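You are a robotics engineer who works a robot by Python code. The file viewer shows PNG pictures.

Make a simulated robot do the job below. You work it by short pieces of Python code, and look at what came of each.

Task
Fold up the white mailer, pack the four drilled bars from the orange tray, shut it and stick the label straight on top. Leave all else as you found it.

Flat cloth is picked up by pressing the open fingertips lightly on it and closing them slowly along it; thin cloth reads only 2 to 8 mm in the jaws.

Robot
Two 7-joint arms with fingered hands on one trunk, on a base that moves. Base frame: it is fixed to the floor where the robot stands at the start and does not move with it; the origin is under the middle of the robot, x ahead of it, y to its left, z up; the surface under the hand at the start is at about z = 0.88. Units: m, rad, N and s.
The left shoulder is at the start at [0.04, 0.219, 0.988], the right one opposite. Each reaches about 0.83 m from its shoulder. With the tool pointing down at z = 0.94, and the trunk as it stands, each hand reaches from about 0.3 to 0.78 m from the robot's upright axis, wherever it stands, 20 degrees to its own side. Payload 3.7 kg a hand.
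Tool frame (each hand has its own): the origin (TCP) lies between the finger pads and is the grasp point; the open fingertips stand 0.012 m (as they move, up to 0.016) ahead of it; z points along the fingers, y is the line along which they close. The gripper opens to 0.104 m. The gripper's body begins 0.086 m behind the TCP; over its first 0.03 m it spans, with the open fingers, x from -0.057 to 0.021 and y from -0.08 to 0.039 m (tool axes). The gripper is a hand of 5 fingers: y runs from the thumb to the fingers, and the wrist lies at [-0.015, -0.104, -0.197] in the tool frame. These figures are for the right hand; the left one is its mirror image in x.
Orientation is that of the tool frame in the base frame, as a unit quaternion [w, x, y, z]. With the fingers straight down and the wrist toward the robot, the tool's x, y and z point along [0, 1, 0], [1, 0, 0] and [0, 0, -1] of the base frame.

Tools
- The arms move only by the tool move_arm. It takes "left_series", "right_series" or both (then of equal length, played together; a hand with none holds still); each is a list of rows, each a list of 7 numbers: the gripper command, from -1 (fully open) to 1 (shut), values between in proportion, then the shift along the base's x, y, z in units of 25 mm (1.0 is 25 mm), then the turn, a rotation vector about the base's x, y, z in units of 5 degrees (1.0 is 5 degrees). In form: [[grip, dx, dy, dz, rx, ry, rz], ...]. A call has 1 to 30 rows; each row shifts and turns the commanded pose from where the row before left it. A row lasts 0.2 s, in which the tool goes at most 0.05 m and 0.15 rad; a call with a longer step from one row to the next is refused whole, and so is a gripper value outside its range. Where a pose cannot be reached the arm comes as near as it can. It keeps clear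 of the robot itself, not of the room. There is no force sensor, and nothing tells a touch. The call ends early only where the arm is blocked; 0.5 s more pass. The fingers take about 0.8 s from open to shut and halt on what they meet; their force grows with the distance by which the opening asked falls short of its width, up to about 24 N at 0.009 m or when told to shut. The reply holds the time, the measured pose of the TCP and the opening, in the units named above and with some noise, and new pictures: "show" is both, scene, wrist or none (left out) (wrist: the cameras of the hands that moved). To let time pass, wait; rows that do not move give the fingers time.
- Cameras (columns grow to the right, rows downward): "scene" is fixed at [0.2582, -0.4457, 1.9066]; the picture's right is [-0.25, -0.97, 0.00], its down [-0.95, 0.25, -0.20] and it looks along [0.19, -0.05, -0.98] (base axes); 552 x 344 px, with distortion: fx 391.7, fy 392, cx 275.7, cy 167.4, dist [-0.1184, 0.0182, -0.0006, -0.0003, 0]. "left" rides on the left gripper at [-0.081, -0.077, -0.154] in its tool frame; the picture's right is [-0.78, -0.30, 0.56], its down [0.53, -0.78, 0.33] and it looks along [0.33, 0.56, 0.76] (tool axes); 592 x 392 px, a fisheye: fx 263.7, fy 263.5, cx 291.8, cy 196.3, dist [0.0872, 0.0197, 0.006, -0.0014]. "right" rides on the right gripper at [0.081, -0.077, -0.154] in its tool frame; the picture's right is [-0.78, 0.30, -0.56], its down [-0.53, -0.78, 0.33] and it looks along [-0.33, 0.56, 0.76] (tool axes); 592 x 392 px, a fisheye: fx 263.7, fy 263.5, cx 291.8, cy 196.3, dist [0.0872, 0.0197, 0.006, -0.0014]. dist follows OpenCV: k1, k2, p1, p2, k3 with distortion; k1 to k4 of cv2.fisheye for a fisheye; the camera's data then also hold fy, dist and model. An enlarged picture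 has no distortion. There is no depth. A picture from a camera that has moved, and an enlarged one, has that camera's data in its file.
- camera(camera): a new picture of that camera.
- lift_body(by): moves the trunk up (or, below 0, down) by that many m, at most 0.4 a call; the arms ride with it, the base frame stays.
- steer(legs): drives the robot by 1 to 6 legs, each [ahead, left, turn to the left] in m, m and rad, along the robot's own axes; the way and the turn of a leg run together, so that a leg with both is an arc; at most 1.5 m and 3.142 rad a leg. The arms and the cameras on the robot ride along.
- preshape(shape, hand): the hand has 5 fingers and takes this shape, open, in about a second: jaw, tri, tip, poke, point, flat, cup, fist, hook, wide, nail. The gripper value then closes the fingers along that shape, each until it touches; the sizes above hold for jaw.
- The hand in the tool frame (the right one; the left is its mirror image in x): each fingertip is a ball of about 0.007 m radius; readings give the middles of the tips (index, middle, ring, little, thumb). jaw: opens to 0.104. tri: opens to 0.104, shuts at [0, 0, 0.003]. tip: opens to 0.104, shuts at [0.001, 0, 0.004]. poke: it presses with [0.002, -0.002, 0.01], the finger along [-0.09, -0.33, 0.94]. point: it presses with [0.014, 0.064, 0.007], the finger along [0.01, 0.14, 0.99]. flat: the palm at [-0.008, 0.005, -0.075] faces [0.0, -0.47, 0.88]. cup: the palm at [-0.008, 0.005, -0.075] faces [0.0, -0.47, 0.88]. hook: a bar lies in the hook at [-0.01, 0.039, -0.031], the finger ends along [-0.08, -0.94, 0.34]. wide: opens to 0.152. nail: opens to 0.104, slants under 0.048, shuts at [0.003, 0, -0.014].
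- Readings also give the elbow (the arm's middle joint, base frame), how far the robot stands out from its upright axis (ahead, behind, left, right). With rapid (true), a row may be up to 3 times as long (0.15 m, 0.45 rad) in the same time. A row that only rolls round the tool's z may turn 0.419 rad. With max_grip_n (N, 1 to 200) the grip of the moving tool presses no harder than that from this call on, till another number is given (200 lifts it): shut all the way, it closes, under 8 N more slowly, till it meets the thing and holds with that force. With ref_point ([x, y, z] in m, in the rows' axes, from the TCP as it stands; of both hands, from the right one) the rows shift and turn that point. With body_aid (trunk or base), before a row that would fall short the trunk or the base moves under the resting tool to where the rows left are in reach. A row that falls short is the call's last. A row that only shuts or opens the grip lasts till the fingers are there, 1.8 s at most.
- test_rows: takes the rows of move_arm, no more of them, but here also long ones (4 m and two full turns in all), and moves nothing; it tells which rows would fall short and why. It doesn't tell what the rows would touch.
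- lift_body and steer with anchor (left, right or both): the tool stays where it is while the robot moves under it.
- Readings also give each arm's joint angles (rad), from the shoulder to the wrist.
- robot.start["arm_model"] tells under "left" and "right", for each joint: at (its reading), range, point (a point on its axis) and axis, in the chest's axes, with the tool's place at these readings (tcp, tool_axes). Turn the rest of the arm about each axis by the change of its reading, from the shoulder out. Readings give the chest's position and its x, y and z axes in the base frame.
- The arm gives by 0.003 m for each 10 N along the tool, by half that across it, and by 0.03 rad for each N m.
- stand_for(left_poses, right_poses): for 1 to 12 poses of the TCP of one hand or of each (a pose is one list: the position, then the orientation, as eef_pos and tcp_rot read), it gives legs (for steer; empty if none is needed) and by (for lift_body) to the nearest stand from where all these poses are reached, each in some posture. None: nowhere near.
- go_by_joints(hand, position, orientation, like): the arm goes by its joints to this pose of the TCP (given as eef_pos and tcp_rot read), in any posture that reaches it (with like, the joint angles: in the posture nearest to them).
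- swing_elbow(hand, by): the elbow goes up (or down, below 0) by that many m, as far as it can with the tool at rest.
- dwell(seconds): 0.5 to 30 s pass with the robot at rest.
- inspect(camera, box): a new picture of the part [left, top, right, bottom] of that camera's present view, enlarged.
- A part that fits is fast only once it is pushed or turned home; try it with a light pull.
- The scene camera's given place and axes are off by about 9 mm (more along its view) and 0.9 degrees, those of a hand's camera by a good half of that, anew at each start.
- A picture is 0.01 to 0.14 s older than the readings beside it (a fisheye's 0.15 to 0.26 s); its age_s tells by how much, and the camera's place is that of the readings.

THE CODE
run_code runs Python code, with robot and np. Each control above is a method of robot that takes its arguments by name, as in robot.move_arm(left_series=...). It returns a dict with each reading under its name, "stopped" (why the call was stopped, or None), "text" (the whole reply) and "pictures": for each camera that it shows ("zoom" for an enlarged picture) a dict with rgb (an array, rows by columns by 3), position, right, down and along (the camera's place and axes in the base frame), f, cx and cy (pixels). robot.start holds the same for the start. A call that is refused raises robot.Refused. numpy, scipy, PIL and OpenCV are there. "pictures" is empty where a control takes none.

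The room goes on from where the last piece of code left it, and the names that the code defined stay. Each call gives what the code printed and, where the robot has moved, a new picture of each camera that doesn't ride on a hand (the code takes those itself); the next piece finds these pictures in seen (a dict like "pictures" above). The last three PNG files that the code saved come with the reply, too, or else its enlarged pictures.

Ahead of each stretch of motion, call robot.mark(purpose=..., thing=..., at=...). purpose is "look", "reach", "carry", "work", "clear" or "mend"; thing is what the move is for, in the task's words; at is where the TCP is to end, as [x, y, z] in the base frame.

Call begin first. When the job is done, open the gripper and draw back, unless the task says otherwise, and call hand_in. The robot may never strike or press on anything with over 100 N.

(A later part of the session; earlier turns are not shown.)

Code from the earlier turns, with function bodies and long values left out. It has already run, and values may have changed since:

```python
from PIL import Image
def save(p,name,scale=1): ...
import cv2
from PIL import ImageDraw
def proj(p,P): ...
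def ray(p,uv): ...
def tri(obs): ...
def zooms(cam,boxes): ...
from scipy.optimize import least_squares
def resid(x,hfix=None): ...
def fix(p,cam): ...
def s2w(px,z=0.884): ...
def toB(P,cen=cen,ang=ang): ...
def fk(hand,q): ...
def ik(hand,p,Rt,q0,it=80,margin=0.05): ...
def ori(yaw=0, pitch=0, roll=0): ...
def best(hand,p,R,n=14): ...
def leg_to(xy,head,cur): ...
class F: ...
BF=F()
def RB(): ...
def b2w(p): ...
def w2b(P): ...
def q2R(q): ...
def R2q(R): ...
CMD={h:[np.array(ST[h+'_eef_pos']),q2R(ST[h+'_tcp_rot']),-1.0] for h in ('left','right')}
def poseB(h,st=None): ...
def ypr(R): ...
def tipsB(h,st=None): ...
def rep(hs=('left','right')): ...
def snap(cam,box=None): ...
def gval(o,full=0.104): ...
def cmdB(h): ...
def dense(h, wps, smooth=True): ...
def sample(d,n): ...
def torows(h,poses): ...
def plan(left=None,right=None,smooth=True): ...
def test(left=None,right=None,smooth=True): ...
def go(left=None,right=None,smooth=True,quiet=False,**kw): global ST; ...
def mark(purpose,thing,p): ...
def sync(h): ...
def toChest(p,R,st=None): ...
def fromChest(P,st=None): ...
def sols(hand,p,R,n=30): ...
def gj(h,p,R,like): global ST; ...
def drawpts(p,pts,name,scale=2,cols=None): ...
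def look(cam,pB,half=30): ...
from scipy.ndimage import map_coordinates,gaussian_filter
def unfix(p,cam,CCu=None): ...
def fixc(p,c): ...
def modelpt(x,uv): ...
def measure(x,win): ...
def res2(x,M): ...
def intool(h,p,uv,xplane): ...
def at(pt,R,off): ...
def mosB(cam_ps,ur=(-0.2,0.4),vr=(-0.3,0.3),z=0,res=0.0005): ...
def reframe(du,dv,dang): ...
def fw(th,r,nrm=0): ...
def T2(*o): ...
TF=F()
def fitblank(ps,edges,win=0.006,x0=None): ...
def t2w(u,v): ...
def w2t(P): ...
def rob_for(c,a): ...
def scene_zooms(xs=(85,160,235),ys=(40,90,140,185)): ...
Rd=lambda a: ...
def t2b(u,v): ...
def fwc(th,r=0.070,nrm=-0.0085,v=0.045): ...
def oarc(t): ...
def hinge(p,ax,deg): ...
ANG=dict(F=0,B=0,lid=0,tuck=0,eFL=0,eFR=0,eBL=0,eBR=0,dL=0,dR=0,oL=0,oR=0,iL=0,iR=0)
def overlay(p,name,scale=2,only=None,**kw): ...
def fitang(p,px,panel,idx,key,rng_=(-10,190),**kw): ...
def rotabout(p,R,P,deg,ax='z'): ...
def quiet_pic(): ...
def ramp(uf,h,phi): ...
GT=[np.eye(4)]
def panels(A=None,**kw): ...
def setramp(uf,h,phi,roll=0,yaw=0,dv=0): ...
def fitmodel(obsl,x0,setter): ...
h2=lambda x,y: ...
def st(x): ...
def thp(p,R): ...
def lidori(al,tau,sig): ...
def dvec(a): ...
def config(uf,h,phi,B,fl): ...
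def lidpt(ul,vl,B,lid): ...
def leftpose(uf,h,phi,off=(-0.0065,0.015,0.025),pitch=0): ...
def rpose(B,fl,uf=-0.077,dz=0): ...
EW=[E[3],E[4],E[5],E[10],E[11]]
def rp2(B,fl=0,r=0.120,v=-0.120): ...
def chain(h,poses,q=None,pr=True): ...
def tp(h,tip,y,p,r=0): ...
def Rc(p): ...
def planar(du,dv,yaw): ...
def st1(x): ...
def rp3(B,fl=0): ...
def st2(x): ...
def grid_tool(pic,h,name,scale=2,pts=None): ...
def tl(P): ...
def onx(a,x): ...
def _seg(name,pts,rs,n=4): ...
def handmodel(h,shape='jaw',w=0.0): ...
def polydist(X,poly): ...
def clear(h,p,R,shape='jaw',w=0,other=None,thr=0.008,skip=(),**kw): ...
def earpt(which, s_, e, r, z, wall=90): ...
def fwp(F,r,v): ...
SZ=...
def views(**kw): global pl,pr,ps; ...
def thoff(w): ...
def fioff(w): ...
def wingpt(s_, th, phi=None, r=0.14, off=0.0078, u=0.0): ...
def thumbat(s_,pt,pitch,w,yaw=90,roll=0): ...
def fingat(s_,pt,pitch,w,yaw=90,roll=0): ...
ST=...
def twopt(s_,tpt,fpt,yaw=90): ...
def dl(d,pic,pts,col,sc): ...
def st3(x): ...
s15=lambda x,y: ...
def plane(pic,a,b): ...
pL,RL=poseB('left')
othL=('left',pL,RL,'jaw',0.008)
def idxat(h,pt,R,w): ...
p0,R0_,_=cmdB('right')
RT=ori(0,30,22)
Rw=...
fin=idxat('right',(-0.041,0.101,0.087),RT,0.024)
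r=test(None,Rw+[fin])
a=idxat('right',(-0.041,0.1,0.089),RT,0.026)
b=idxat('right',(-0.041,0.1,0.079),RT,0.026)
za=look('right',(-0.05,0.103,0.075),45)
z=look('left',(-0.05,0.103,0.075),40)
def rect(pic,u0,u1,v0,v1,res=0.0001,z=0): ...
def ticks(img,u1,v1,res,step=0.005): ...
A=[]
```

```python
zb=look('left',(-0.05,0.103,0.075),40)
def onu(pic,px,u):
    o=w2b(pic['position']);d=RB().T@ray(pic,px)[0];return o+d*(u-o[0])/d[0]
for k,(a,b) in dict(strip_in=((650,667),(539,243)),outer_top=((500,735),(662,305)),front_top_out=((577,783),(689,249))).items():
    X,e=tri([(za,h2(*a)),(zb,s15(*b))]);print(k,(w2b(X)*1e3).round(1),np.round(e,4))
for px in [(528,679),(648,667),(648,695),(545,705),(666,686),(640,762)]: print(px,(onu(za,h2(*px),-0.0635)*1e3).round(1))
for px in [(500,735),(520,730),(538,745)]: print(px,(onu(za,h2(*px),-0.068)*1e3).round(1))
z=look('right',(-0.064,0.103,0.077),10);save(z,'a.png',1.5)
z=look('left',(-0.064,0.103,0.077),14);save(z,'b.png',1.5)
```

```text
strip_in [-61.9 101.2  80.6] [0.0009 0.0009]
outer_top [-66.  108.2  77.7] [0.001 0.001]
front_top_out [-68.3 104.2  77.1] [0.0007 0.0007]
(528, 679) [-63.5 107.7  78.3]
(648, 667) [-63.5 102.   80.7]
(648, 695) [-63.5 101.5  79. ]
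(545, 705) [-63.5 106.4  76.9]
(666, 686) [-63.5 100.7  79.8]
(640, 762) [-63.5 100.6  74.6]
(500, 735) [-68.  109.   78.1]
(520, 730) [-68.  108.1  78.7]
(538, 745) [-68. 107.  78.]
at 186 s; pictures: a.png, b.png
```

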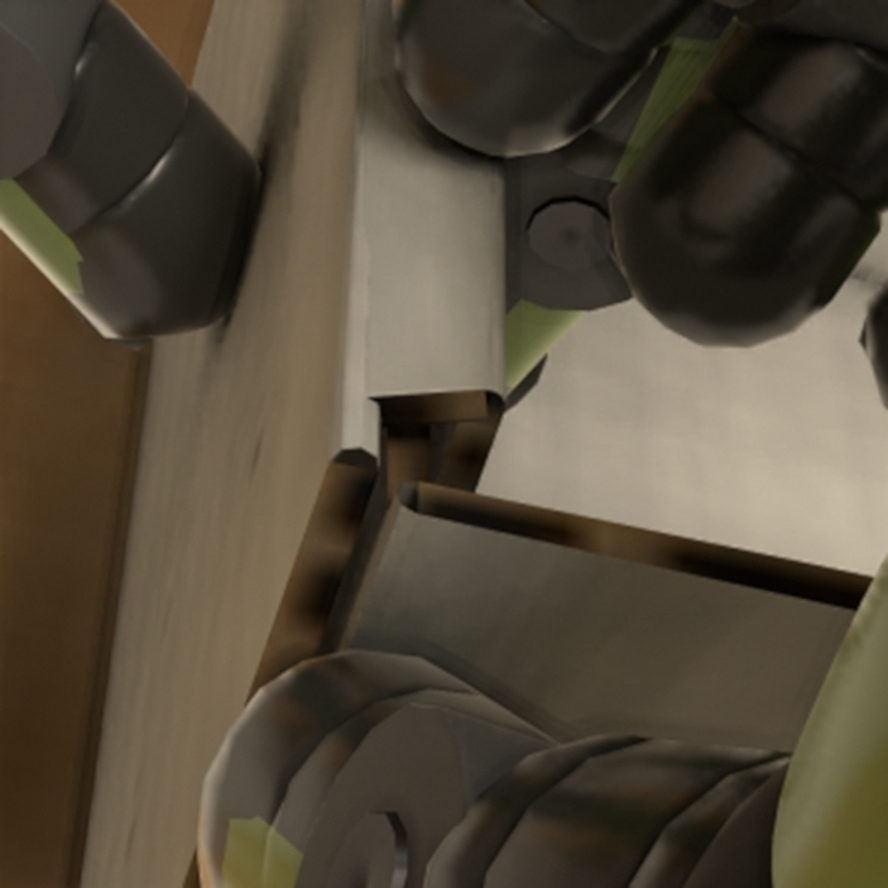

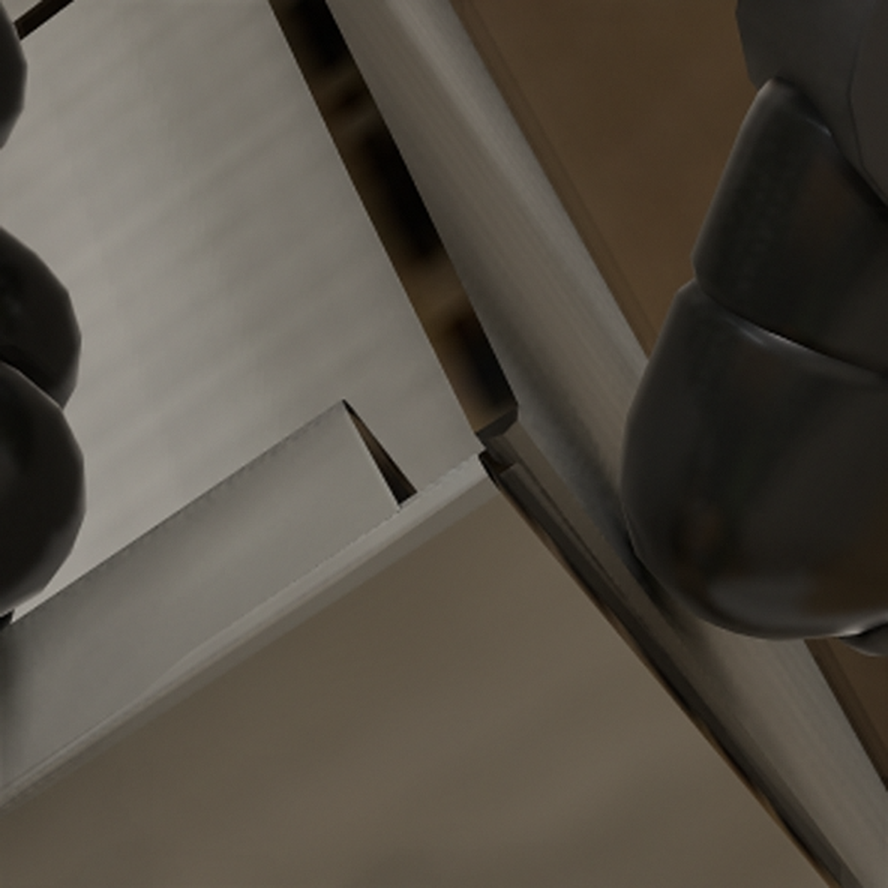

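```python
Lw=[(None,None,gval(0.02),-2),((-0.002,0.1055,0.022),ori(-90,3),gval(0.02),-3),(None,None,1,-1),(None,None,1,-3)]
print(clear('left',np.array(Lw[1][0]),Lw[1][1],'jaw',0.02,other=('right',*poseB('right'),'jaw',0.026)))
r=test(Lw,None)
def tabview():
    global za
    za=look('right',(-0.05,0.103,0.075),45)
    z=look('right',(-0.064,0.103,0.077),20);save(z,'a.png',1.5)
    z=look('scene',(0.0,0.10,0.02),24);save(z,'c.png',2)
    z=look('left',(-0.05,0.103,0.06),60);save(z,'b.png',1.5)
if 'every row' in r['text']:
    mark('work','left inner wall of the white mailer',Lw[1][0])
    go(Lw,None,show='none',max_grip_n=200);rep(('right',))
    print([k for k in ST.keys()][-8:],ST['text'][:60]);tabview()
```

```text
thumb/oL:6(z18) index/iL:7(z19) middle/iL:7(z19) ring/iL:8(z23) little/iL:7(z37) | other palm-middle 9
9 rows: every row is in reach
left fingertips at the last pose, as now bent (base frame): [[0.471, -0.16, 0.901], [0.487, -0.167, 0.901], [0.502, -0.174, 0.905], [0.515, -0.182, 0.917], [0.484, -0.143, 0.904]]
9 rows, t 190.1
left tcpB [-0.0031  0.1052  0.0223] ypr [-90.3   3.2   0.3] err [-0.0011 -0.0003  0.0003] gap 0.0069 q [ 1.15  0.73 -0.99  1.62  1.78 -1.38 -0.83] elb [-0.21  0.39  0.14]
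   index [-0.0105  0.0965  0.0184] mid [0.0075 0.0974 0.0199] thumb [-0.0044  0.1143  0.0204]
right tcpB [-0.0597  0.0978  0.0793] ypr [ 0.3 31.  22.5] err [0.0006 0.0009 0.0086] gap 0.0238 q [ 1.56 -0.03 -1.73  2.09  0.34 -1.92  2.28] elb [-0.11 -0.21  0.22]
   index [-0.0406  0.1004  0.0881] mid [-0.0412  0.0848  0.0815] thumb [-0.0763  0.1026  0.0667]
['right_elbow', "left joints allow a turn about the tool's z of", 'trunk travel left (down, up)', 'robot x, y, heading', 'stands out', 'chest position', 'chest axes', 'pictures'] clock: 190.1
left_eef_pos: [0.4805, -0.1509, 0.9043]
left_tc
at 190 s; pictures: scene, a.png, c.png, b.png
```

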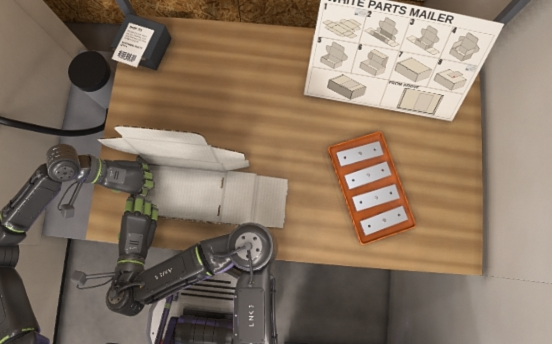

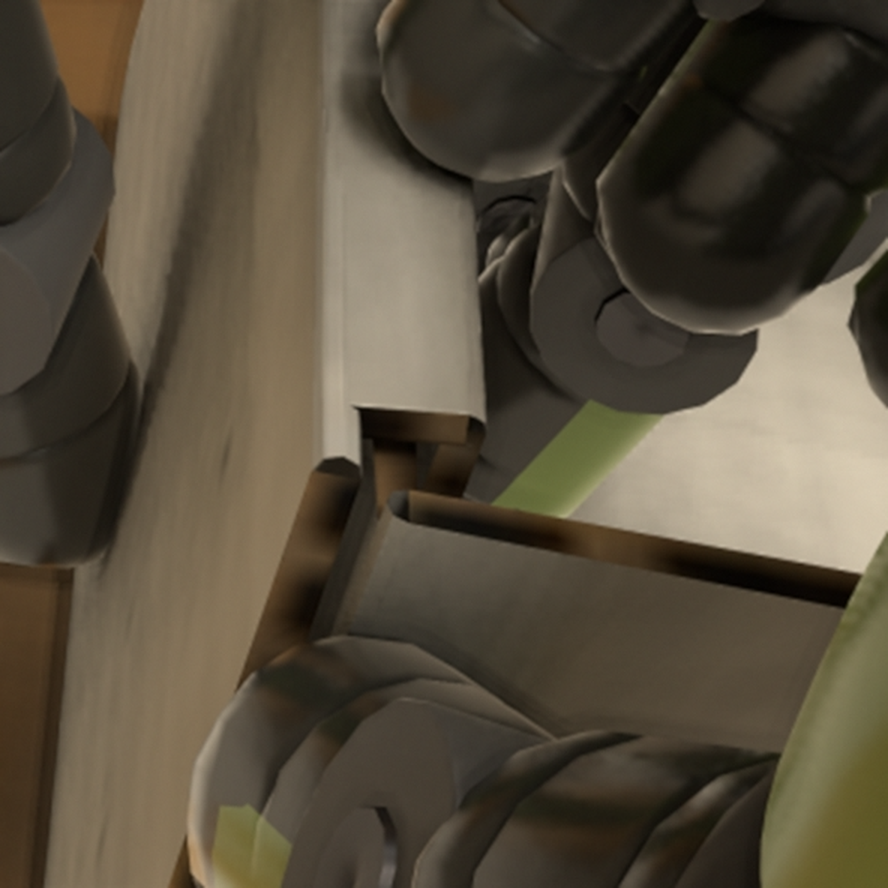

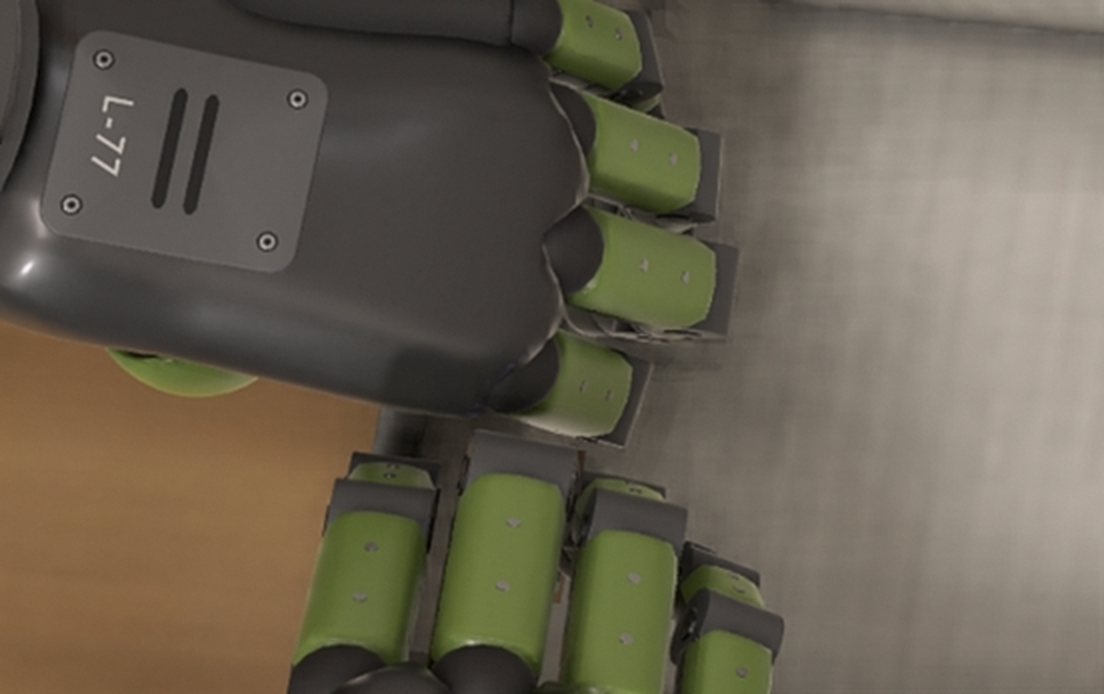

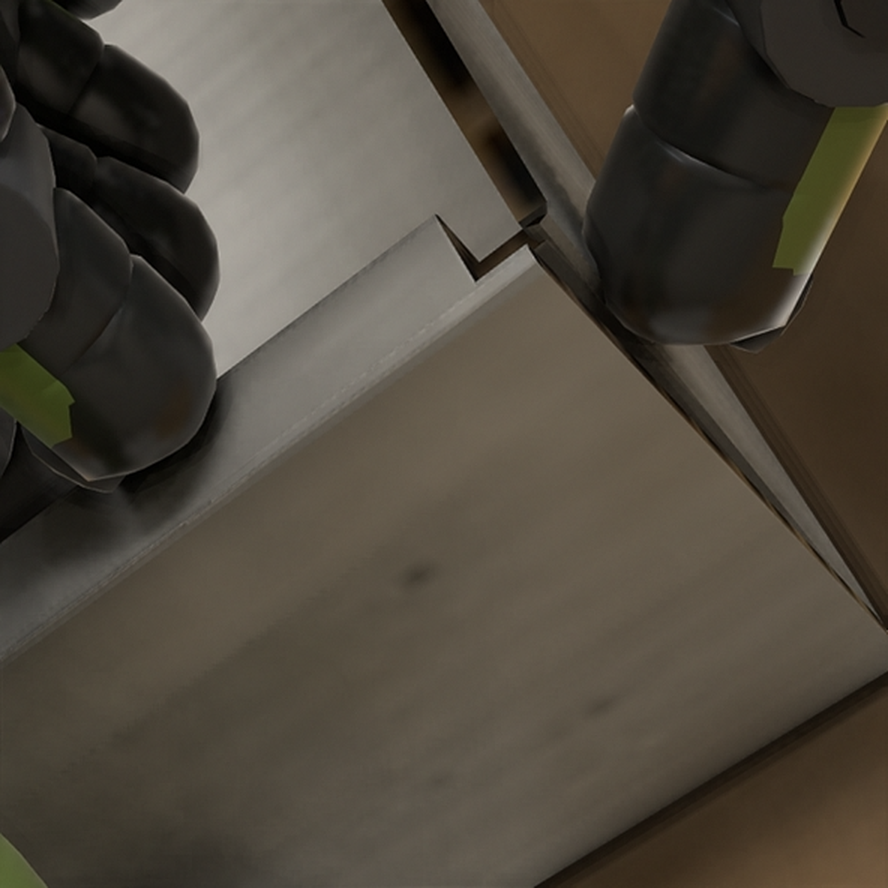

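```python
print(ST['text'])
pl_,Rl_,_=cmdB('left');pr_,Rr_,gr_=cmdB('right')
mark('work','top of the left wall of the white mailer',pr_)
go([(pl_-[0,0,0.004],None,1,-2),(None,None,1,-1)],[(pr_-[0,0,0.003],None,gr_,-2),(None,None,gr_,-1)],show='none')
tabview();print(ST['text'][-300:])
```

```text
clock: 190.1
left_eef_pos: [0.4805, -0.1509, 0.9043]
left_tcp_rot: [0.028, 0.981, -0.19, -0.003]
left_finger_gap: 0.0069
left_shape: jaw
left_fingertips: [[-0.0073, 0.0085, 0.0043], [0.0107, 0.0076, 0.0029], [0.0275, 0.0078, -0.0003], [0.0418, 0.0094, -0.0115], [-0.0013, -0.0092, 0.0014]]
left_joint angles: [1.147, 0.731, -0.986, 1.62, 1.777, -1.382, -0.833]
left_elbow: [0.3908, 0.1926, 1.0177]
right_eef_pos: [0.4252, -0.1369, 0.9613]
right_tcp_rot: [0.111, 0.81, 0.49, 0.303]
right_finger_gap: 0.0238
right_shape: jaw
right_fingertips: [[0.0056, 0.0201, 0.0037], [-0.0113, 0.0194, 0.0035], [-0.0285, 0.0207, -0.0006], [-0.0419, 0.0223, -0.0132], [-0.0003, -0.0212, 0.003]]
right_joint angles: [1.56, -0.03, -1.731, 2.086, 0.342, -1.916, 2.279]
right_elbow: [0.2675, -0.4086, 1.1002]
left joints allow a turn about the tool's z of: [2.269, -1.745]
trunk travel left (down, up): [-0.345, 0.126]
robot x, y, heading: [-0.0006, -0.1121, -0.348]
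stands out: [0.542, 0.376, 0.498, 0.274]
chest position: [-0.0039, -0.1105, 1.1093]
chest axes: [[0.9414, -0.3373, -0.0011], [0.3373, 0.9414, -0.0009], [0.0014, 0.0004, 1.0]]
3 rows, t 191.2
left tcpB [-0.0031  0.1054  0.0219] ypr [-90.3   3.1   0. ] err [-0.0011 -0.0001  0.0039] gap 0.007 q [ 1.15  0.73 -0.99  1.61  1.78 -1.39 -0.84] elb [-0.21  0.39  0.14]
   index [-0.0105  0.0967  0.0181] mid [0.0075 0.0976 0.0194] thumb [-0.0048  0.1151  0.0202]
right tcpB [-0.0595  0.0978  0.0789] ypr [ 0.5 31.3 22.7] err [0.0008 0.0009 0.0112] gap 0.0249 q [ 1.56 -0.03 -1.74  2.08  0.33 -1.92  2.28] elb [-0.11 -0.21  0.22]
   index [-0.0404  0.1003  0.0878] mid [-0.041   0.0848  0.0811] thumb [-0.0761  0.1026  0.0663]
the tool's z of: [0.698, -4.014]
trunk travel left (down, up): [-0.345, 0.126]
robot x, y, heading: [-0.0006, -0.1121, -0.348]
stands out: [0.544, 0.376, 0.497, 0.274]
chest position: [-0.005, -0.1101, 1.1087]
chest axes: [[0.9414, -0.3374, -0.0004], [0.3374, 0.9414, -0.0005], [0.0005, 0.0003, 1.0]]
at 191 s; pictures: scene, a.png, c.png, b.png
```

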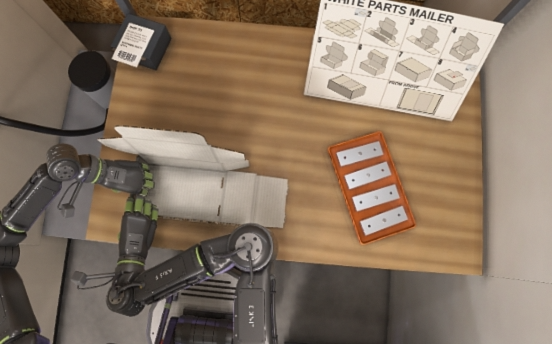

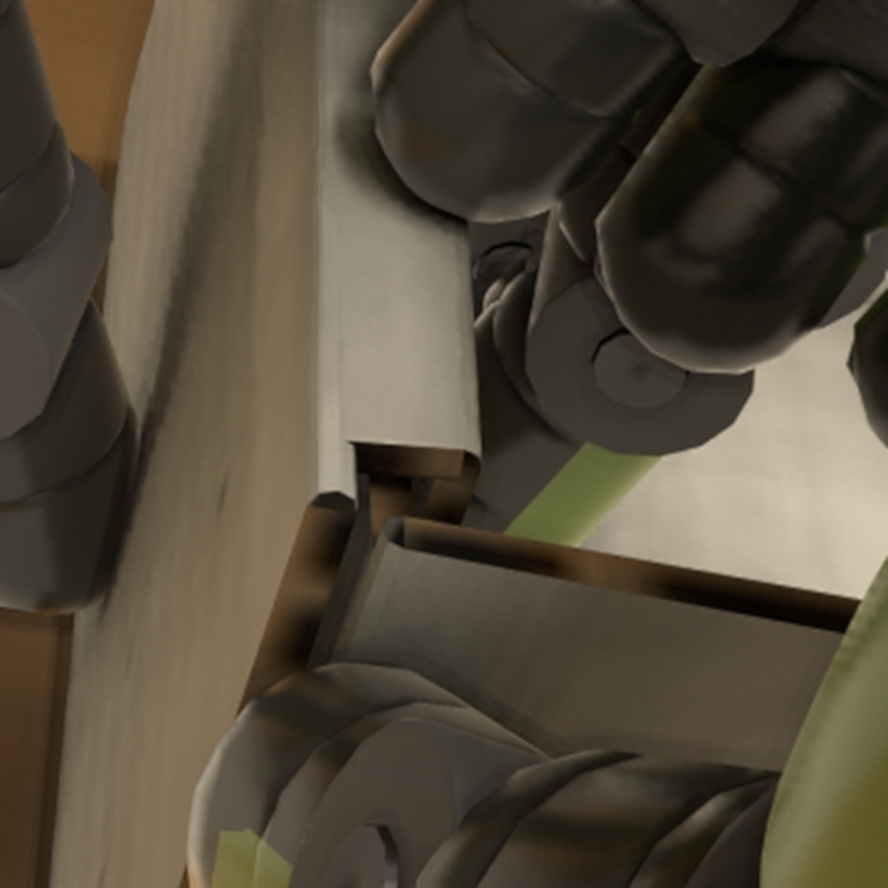

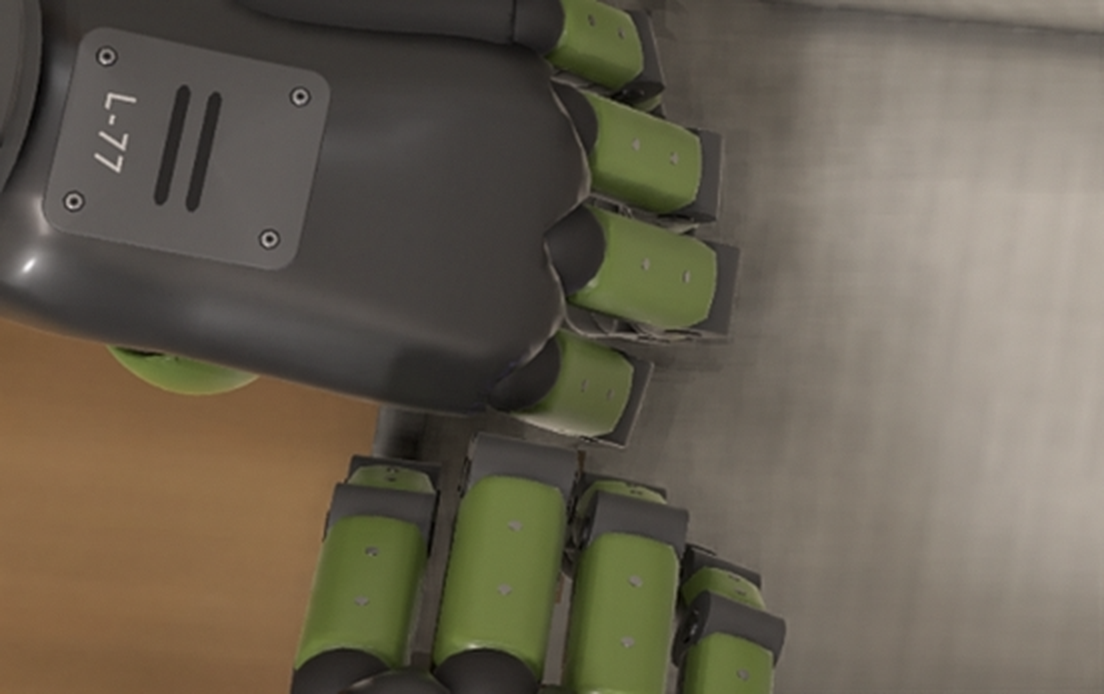

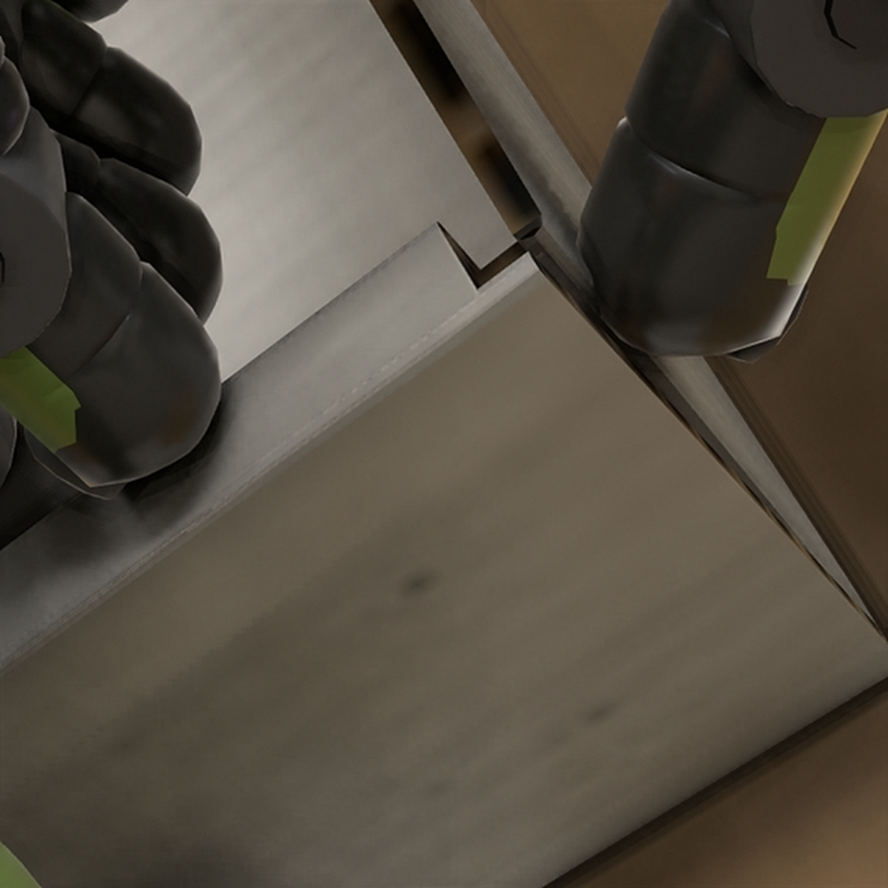

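```python
mark('clear','left wall of the white mailer',pr_+[0,0,0.02])
go([(pl_,None,1,-1),(pl_,None,gval(0.03),-2),(None,None,gval(0.03),-3)],[(pr_-[0,0,0.003],None,gr_,-3),(pr_+[-0.002,0,0.022],None,gval(0.04),-3)],show='none')
tabview()
```

```text
6 rows, t 194.3
left tcpB [-0.0031  0.1052  0.022 ] ypr [-90.2   3.1  -0.1] err [-0.0011 -0.0003  0.    ] gap 0.0305 q [ 1.15  0.73 -0.99  1.62  1.78 -1.39 -0.83] elb [-0.21  0.39  0.14]
   index [-0.0091  0.0834  0.0192] mid [0.0079 0.0837 0.0199] thumb [-0.0029  0.1279  0.018 ]
right tcpB [-0.0619  0.0986  0.0934] ypr [ 0.2 30.  22. ] err [0.0004 0.0017 0.0007] gap 0.0378 q [ 1.58 -0.03 -1.68  2.1   0.39 -1.93  2.24] elb [-0.11 -0.21  0.23]
   index [-0.0369  0.1008  0.1052] mid [-0.0374  0.0846  0.0986] thumb [-0.0852  0.1053  0.0781]
at 194 s; pictures: scene, a.png, c.png, b.png
```

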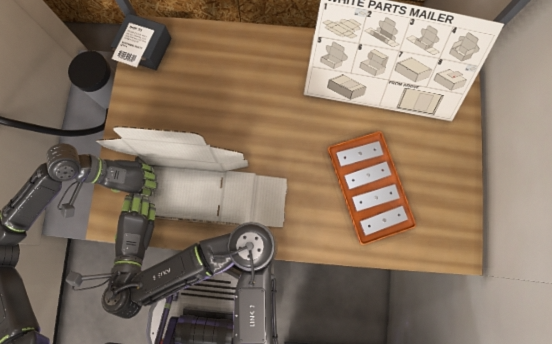

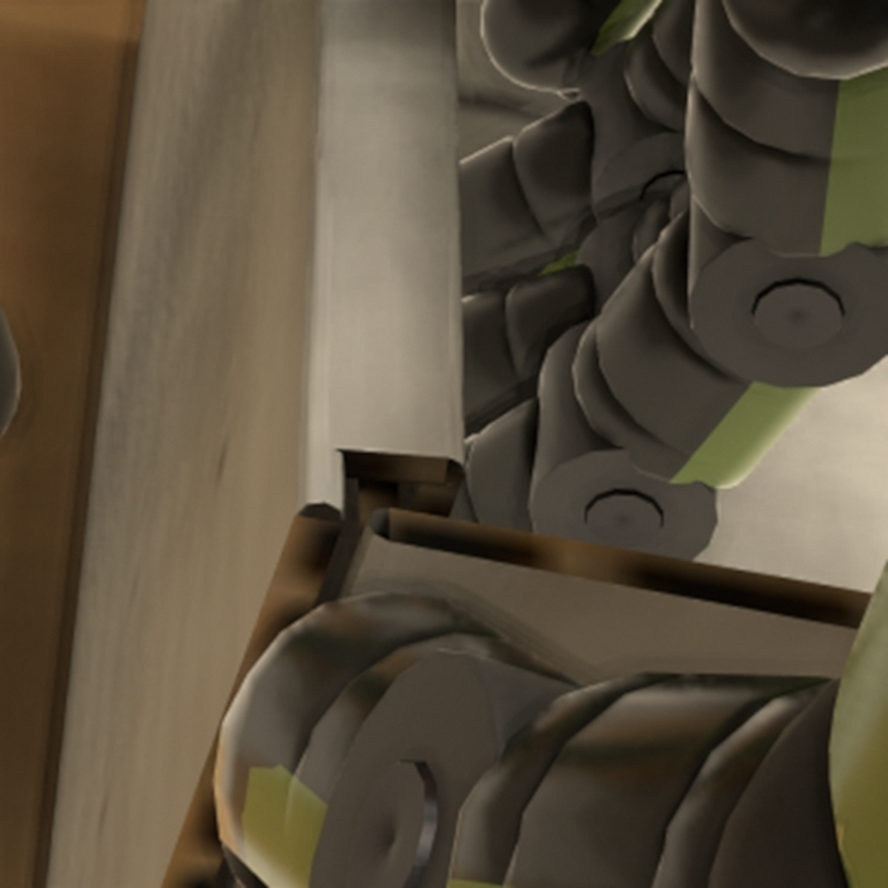

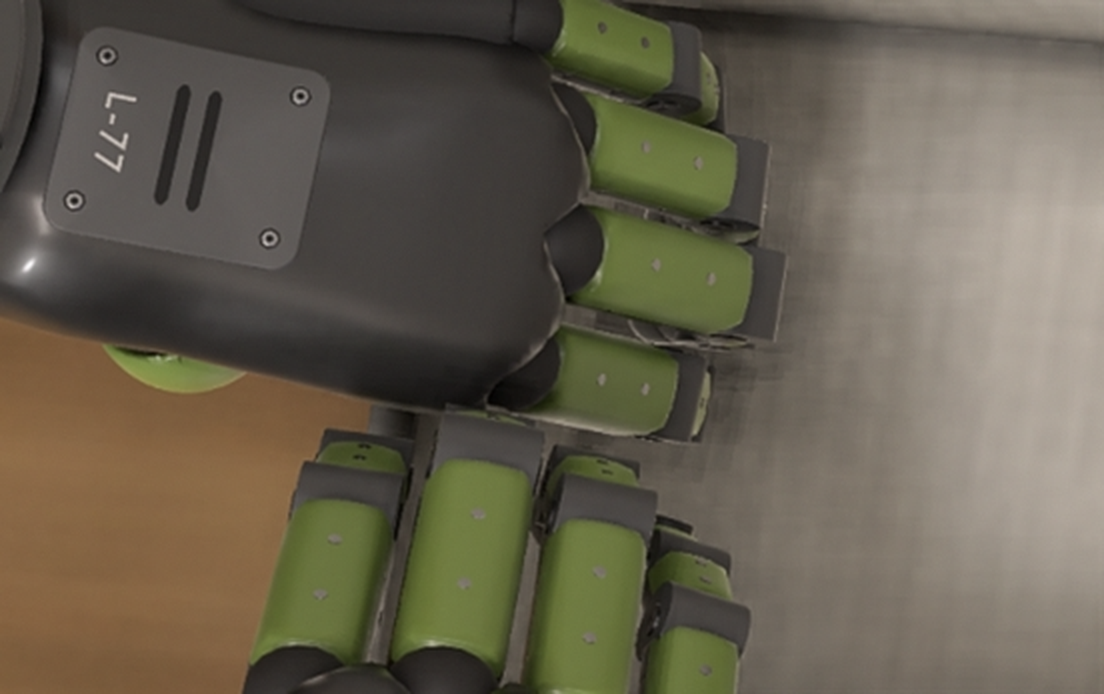

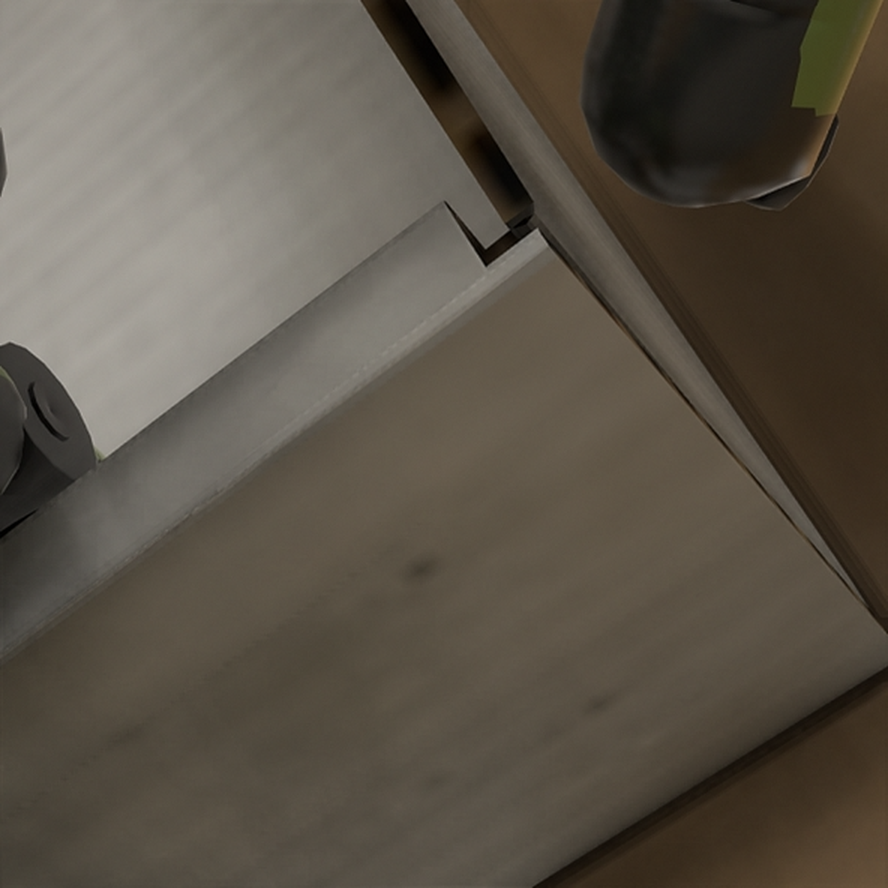

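```python
print(EW)
def fitside(sg,x0=(0,0,0),xs=(150,200,235),ys=(150,185)):
    global SZ
    SZ=scene_zooms(xs=xs,ys=ys);xx=np.array(x0,float);win=0.008
    for it in range(3):
        A=[];b=[];c,s_=np.cos(xx[2]),np.sin(xx[2]);Rm=np.array([[c,-s_],[s_,c]])
        for p in SZ:
            g=gaussian_filter(np.asarray(p['rgb']).astype(float)[...,2],0.7);H,W=g.shape
            for (a,b_,n) in EW:
                nn=np.array(n)*[1,sg];nn=Rm@(nn/np.linalg.norm(nn))
                for t in (0.1,0.3,0.5,0.7,0.9):
                    q=Rm@((np.array(a)*(1-t)+np.array(b_)*t)*[1,sg])+xx[:2]
                    ds=np.linspace(-win,win,81);P=np.array([b2w([*(q+d*nn),0]) for d in ds]);uv=proj(p,P)
                    if uv.min()<3 or uv[:,0].max()>W-4 or uv[:,1].max()>H-4: continue
                    pr_=map_coordinates(g,[uv[:,1],uv[:,0]],order=1);d=-np.gradient(gaussian_filter(pr_,1.0));k=d.argmax()
                    if k<6 or k>74 or pr_[:k-4].min()<100 or pr_[k-5]-pr_[k:].min()<30: continue
                    r_=q-xx[:2];A.append([nn[0],nn[1],-nn[0]*r_[1]+nn[1]*r_[0]]);b.append(ds[k])
        A=np.array(A);b=np.array(b)
        s=least_squares(lambda d:(A@d-b)/0.0005,np.zeros(3),loss='cauchy');xx+=s.x;win=max(win*0.6,0.003)
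    print('fit n',len(b),'du dv',xx[:2],'deg',np.degrees(xx[2]),'med',np.median(np.abs(s.fun))*0.5);return xx
x=fitside(-1,(0.003,-0.001,np.radians(1.5)))
reframe(x[0],x[1],np.degrees(x[2]));GT[0]=np.eye(4)
ANG.update(F=89,B=87,lid=-1,oL=90,iL=180,eFL=90,eBL=90,eBR=-16)
print('chest',w2b(ST['chest position']),np.degrees(BF.a-TF.a),w2t(BF.c))
views()
```

```text
[((0.0655, 0.198), (0.063, 0.268), (1, 0.035)), ((-0.0655, 0.198), (-0.063, 0.268), (-1, 0.035)), ((0.016, 0.2709), (-0.016, 0.2709), (0, 1)), ((0.026, 0.0995), (0.047, 0.0995), (0, 1)), ((-0.026, 0.0995), (-0.047, 0.0995), (0, 1))]
fit n 65 du dv [0.0058 0.0026] deg 1.9034971535676755 med 0.16027852662945666
chest [-0.4743 -0.0201  0.2269] 0.03441050735966823 [-0.0388  0.0397  0.    ]
at 194 s; pictures: l0.png, r0.png, s0.png
```

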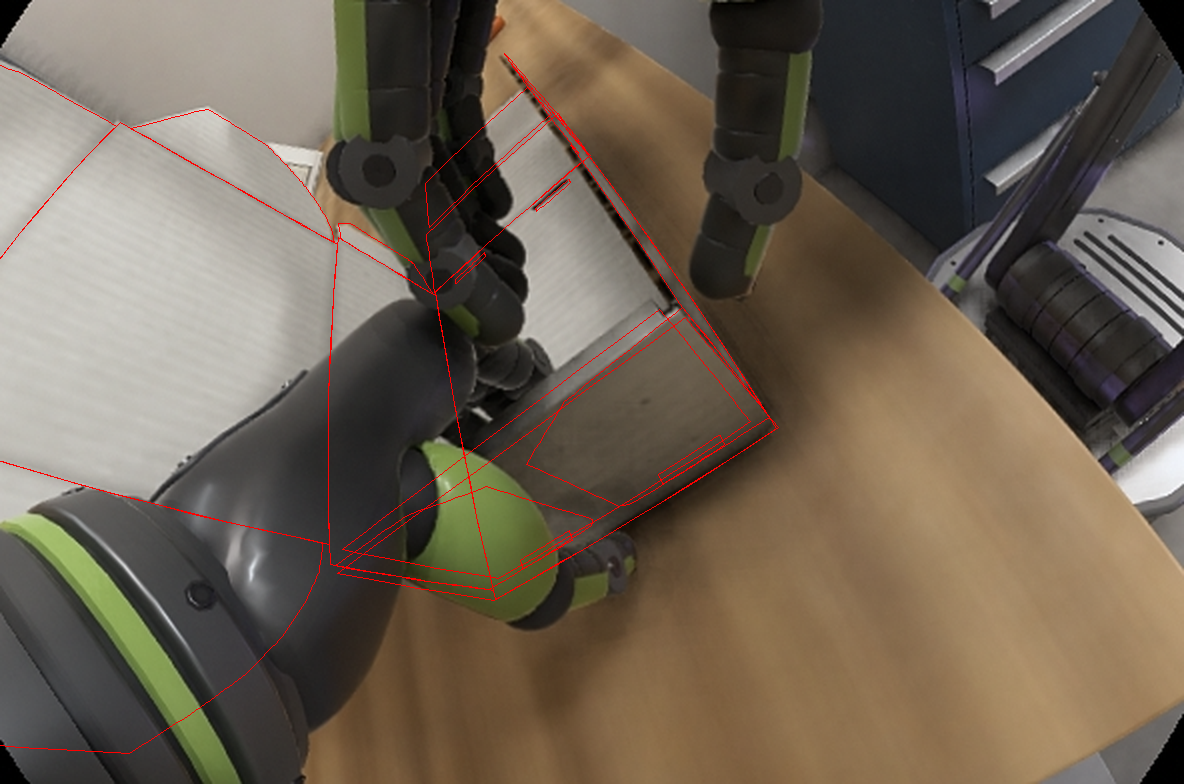

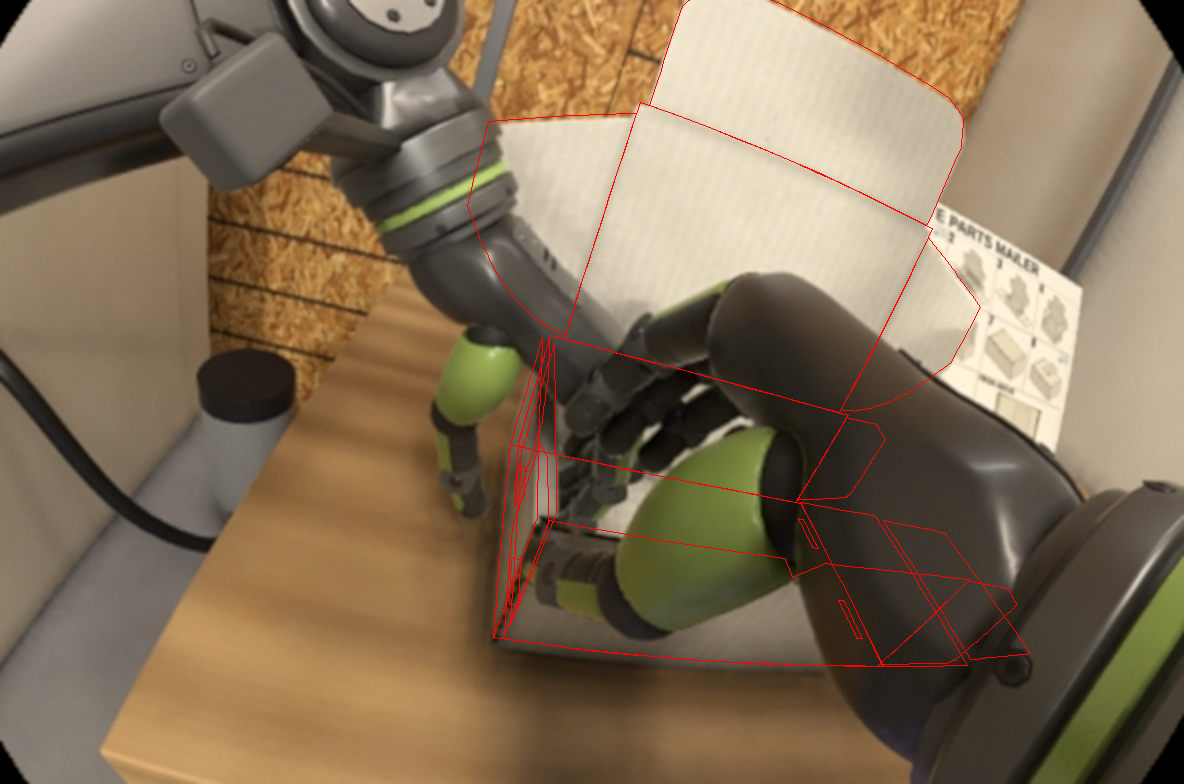

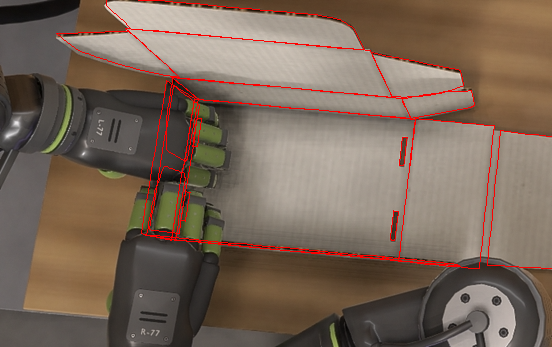

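```python
g=gval(0.04)
RH=ori(0,-10,-19)
Lw=[(None,None,gval(0.035),-2),((-0.01,0.104,0.10),ori(-86,2),g,-3),((-0.045,0.065,0.115),ori(-40,-4,-10),g,-6),((-0.071,0.035,0.095),ori(-3,-8,-19),g,-5),((-0.0705,0.03,0.031),RH,gval(0.03),-3),(None,None,1,-1),(None,None,1,-2),((-0.0705,0.03,0.026),None,1,-2)]
gr=gval(0.04)
Rw=[((-0.072,0.06,0.118),ori(3,22,21),gr,-2),((-0.045,-0.07,0.125),ori(15,5,14),gr,-4),((0.01,-0.21,0.115),ori(48,6,4),gr,-6),((0.075,-0.285,0.075),ori(78,8,0),gr,-5),(None,None,gr,-7)]
PS_,_=plan(Lw,Rw)
for k in range(0,len(PS_['left']),2):
    a=PS_['left'][k];b=PS_['right'][k];w=(1-a[2])*0.052
    print(k,clear('left',a[0],a[1],'jaw',w,other=('right',b[0],b[1],'jaw',0.04),thr=0.003),'||',clear('right',b[0],b[1],'jaw',0.04,thr=0.003))
r=test(Lw,Rw)
```

```text
0  | other palm-index 12 || 
2  | other palm-index 30 || 
4  | other index-index 81 || 
6  | other index-index 127 || 
8  | other index-index 159 || 
10  | other index-index 189 || 
12  | other index-index 224 || 
14  | other index-index 265 || 
16  | other index-index 285 || 
18 palm/eFL:3(z89) little/eFL:1(z81) palm/oL:3(z89) palm/iL:-1(z89) little/iL:-3(z81) | other index-index 288 || 
20 index/F:-2(z28) middle/F:-2(z23) ring/F:-1(z21) thumb/F:1(z30) palm/eFL:3(z89) little/eFL:1(z81) palm/oL:3(z89) palm/iL:-1(z89) little/iL:-3(z81) | other index-index 290 || 
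22 index/F:-2(z27) middle/F:-2(z21) ring/F:-1(z19) thumb/F:1(z28) palm/eFL:2(z88) little/eFL:-0(z80) palm/oL:1(z88) palm/iL:-2(z88) little/iL:-4(z80) | other index-index 291 || 
24 rows: every row is in reach
left fingertips at the last pose, as now bent (base frame): [[0.411, -0.212, 0.903], [0.416, -0.197, 0.898], [0.423, -0.181, 0.895], [0.433, -0.167, 0.902], [0.373, -0.189, 0.909]]
right fingertips at the last pose, as now bent (base frame): [[0.435, -0.515, 0.958], [0.45, -0.524, 0.958], [0.464, -0.534, 0.962], [0.476, -0.541, 0.975], [0.412, -0.565, 0.951]]
at 194 s; pictures: scene
```

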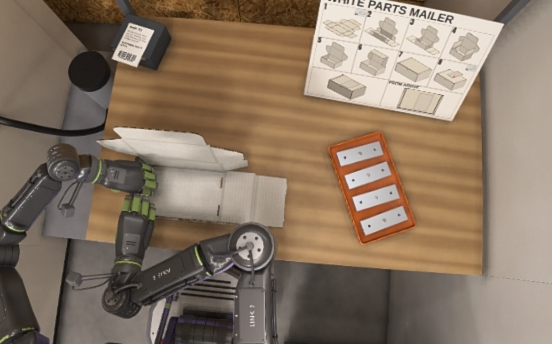

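```python
RH=ori(0,-10,-16);hv=0.02
Lw=[(None,None,gval(0.035),-2),((-0.01,0.104,0.10),ori(-86,2),g,-3),((-0.045,0.06,0.115),ori(-40,-4,-8),g,-6),((-0.071,hv+0.005,0.095),ori(-3,-8,-16),g,-5),((-0.0705,hv,0.038),RH,gval(0.03),-3),(None,None,1,-1),(None,None,1,-2),((-0.0705,hv,0.033),None,1,-2)]
oth=('left',np.array((-0.0705,hv,0.037)),RH,'jaw',0)
print(clear('left',oth[1],RH,'jaw',0))
seq=[(-12,.05,.018,80,6),(20,.05,.018,74,6),(55,.05,.016,64,5),(90,.05,.015,52,4),(120,.05,.013,42,2),(145,.049,.012,37,0),(172,.048,.012,33,-3)]
P=[]
for e,r_,z,y,pt in seq:
    t=earpt(1,-1,e,r_,z,87);pp,RR=tp('right',t,y,pt);P.append((pp,RR))
    print(e,t.round(3),clear('right',pp,RR,'point',other=oth,eBR=e))
r=test(Lw,Rw)
if 'every row' in r['text']:
    mark('reach','front wall of the white mailer',oth[1])
    go(Lw,Rw,show='none',max_grip_n=200)
    mark('reach','right ears of the white mailer',P[0][0])
    ST=robot.preshape(shape='point',hand='right');CMD['right'][2]=-1.0
    x=fitside(-1);planar(x[0],x[1],np.degrees(x[2]));views()
    z=look('right',(0,0.1,0.01),30);save(z,'a.png',1.5)
```

```text
index/F:-2(z34) middle/F:-2(z29) ring/F:-0(z28) little/F:3(z37) thumb/F:1(z35)
-12 [ 0.089 -0.153  0.018] index/eBR:-8(z52) thumb/eBR:8(z42) | other index-index 205
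20 [ 0.061 -0.155  0.018] index/eBR:-1(z47) | other index-index 192
55 [ 0.035 -0.141  0.016] index/eBR:1(z16) | other index-index 166
90 [ 0.021 -0.113  0.015] index/base:8(z15) index/eBR:0(z15) index/oR:7(z15) | other cam-cam 132
120 [ 0.024 -0.087  0.013] index/base:5(z13) index/eBR:-0(z13) | other cam-cam 79
145 [ 0.036 -0.07   0.012] index/base:4(z12) index/eBR:-1(z12) index/table:7(z12) | other cam-cam 47
172 [ 0.056 -0.059  0.012] index/base:4(z12) index/B:6(z12) index/eBR:-1(z12) palm/dR:8(z96) index/table:7(z12) | other cam-cam 26
24 rows: every row is in reach
left fingertips at the last pose, as now bent (base frame): [[0.408, -0.221, 0.909], [0.413, -0.205, 0.906], [0.42, -0.19, 0.904], [0.43, -0.176, 0.911], [0.369, -0.199, 0.916]]
right fingertips at the last pose, as now bent (base frame): [[0.435, -0.515, 0.958], [0.45, -0.524, 0.958], [0.464, -0.534, 0.962], [0.476, -0.541, 0.975], [0.412, -0.565, 0.951]]
24 rows, t 201.3
left tcpB [-0.0699  0.0173  0.0372] ypr [ -0.5  -9.7 -16.2] err [ 0.0006 -0.0027  0.0042] gap 0.0005 q [ 1.3   0.65 -1.22  2.2   1.04 -1.53  1.51] elb [-0.18  0.38  0.16]
   index [-0.0653  0.0113  0.0344] mid [-0.0653  0.0274  0.0296] thumb [-0.0768  0.0174  0.0359]
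right tcpB [ 0.0757 -0.2822  0.0772] ypr [78.2  8.1  0.1] err [0.0007 0.0028 0.0022] gap 0.0378 q [ 1.45  0.87 -1.23  1.18  2.09 -1.39 -1.08] elb [-0.22 -0.47  0.2 ]
   index [ 0.0749 -0.2544  0.0773] mid [ 0.092  -0.2585  0.0774] thumb [ 0.0694 -0.3093  0.0703]
fit n 66 du dv [-0.0011  0.0024] deg 2.7794982833203767 med 0.21991928207824507
at 203 s; pictures: scene, r0.png, s0.png, a.png
```

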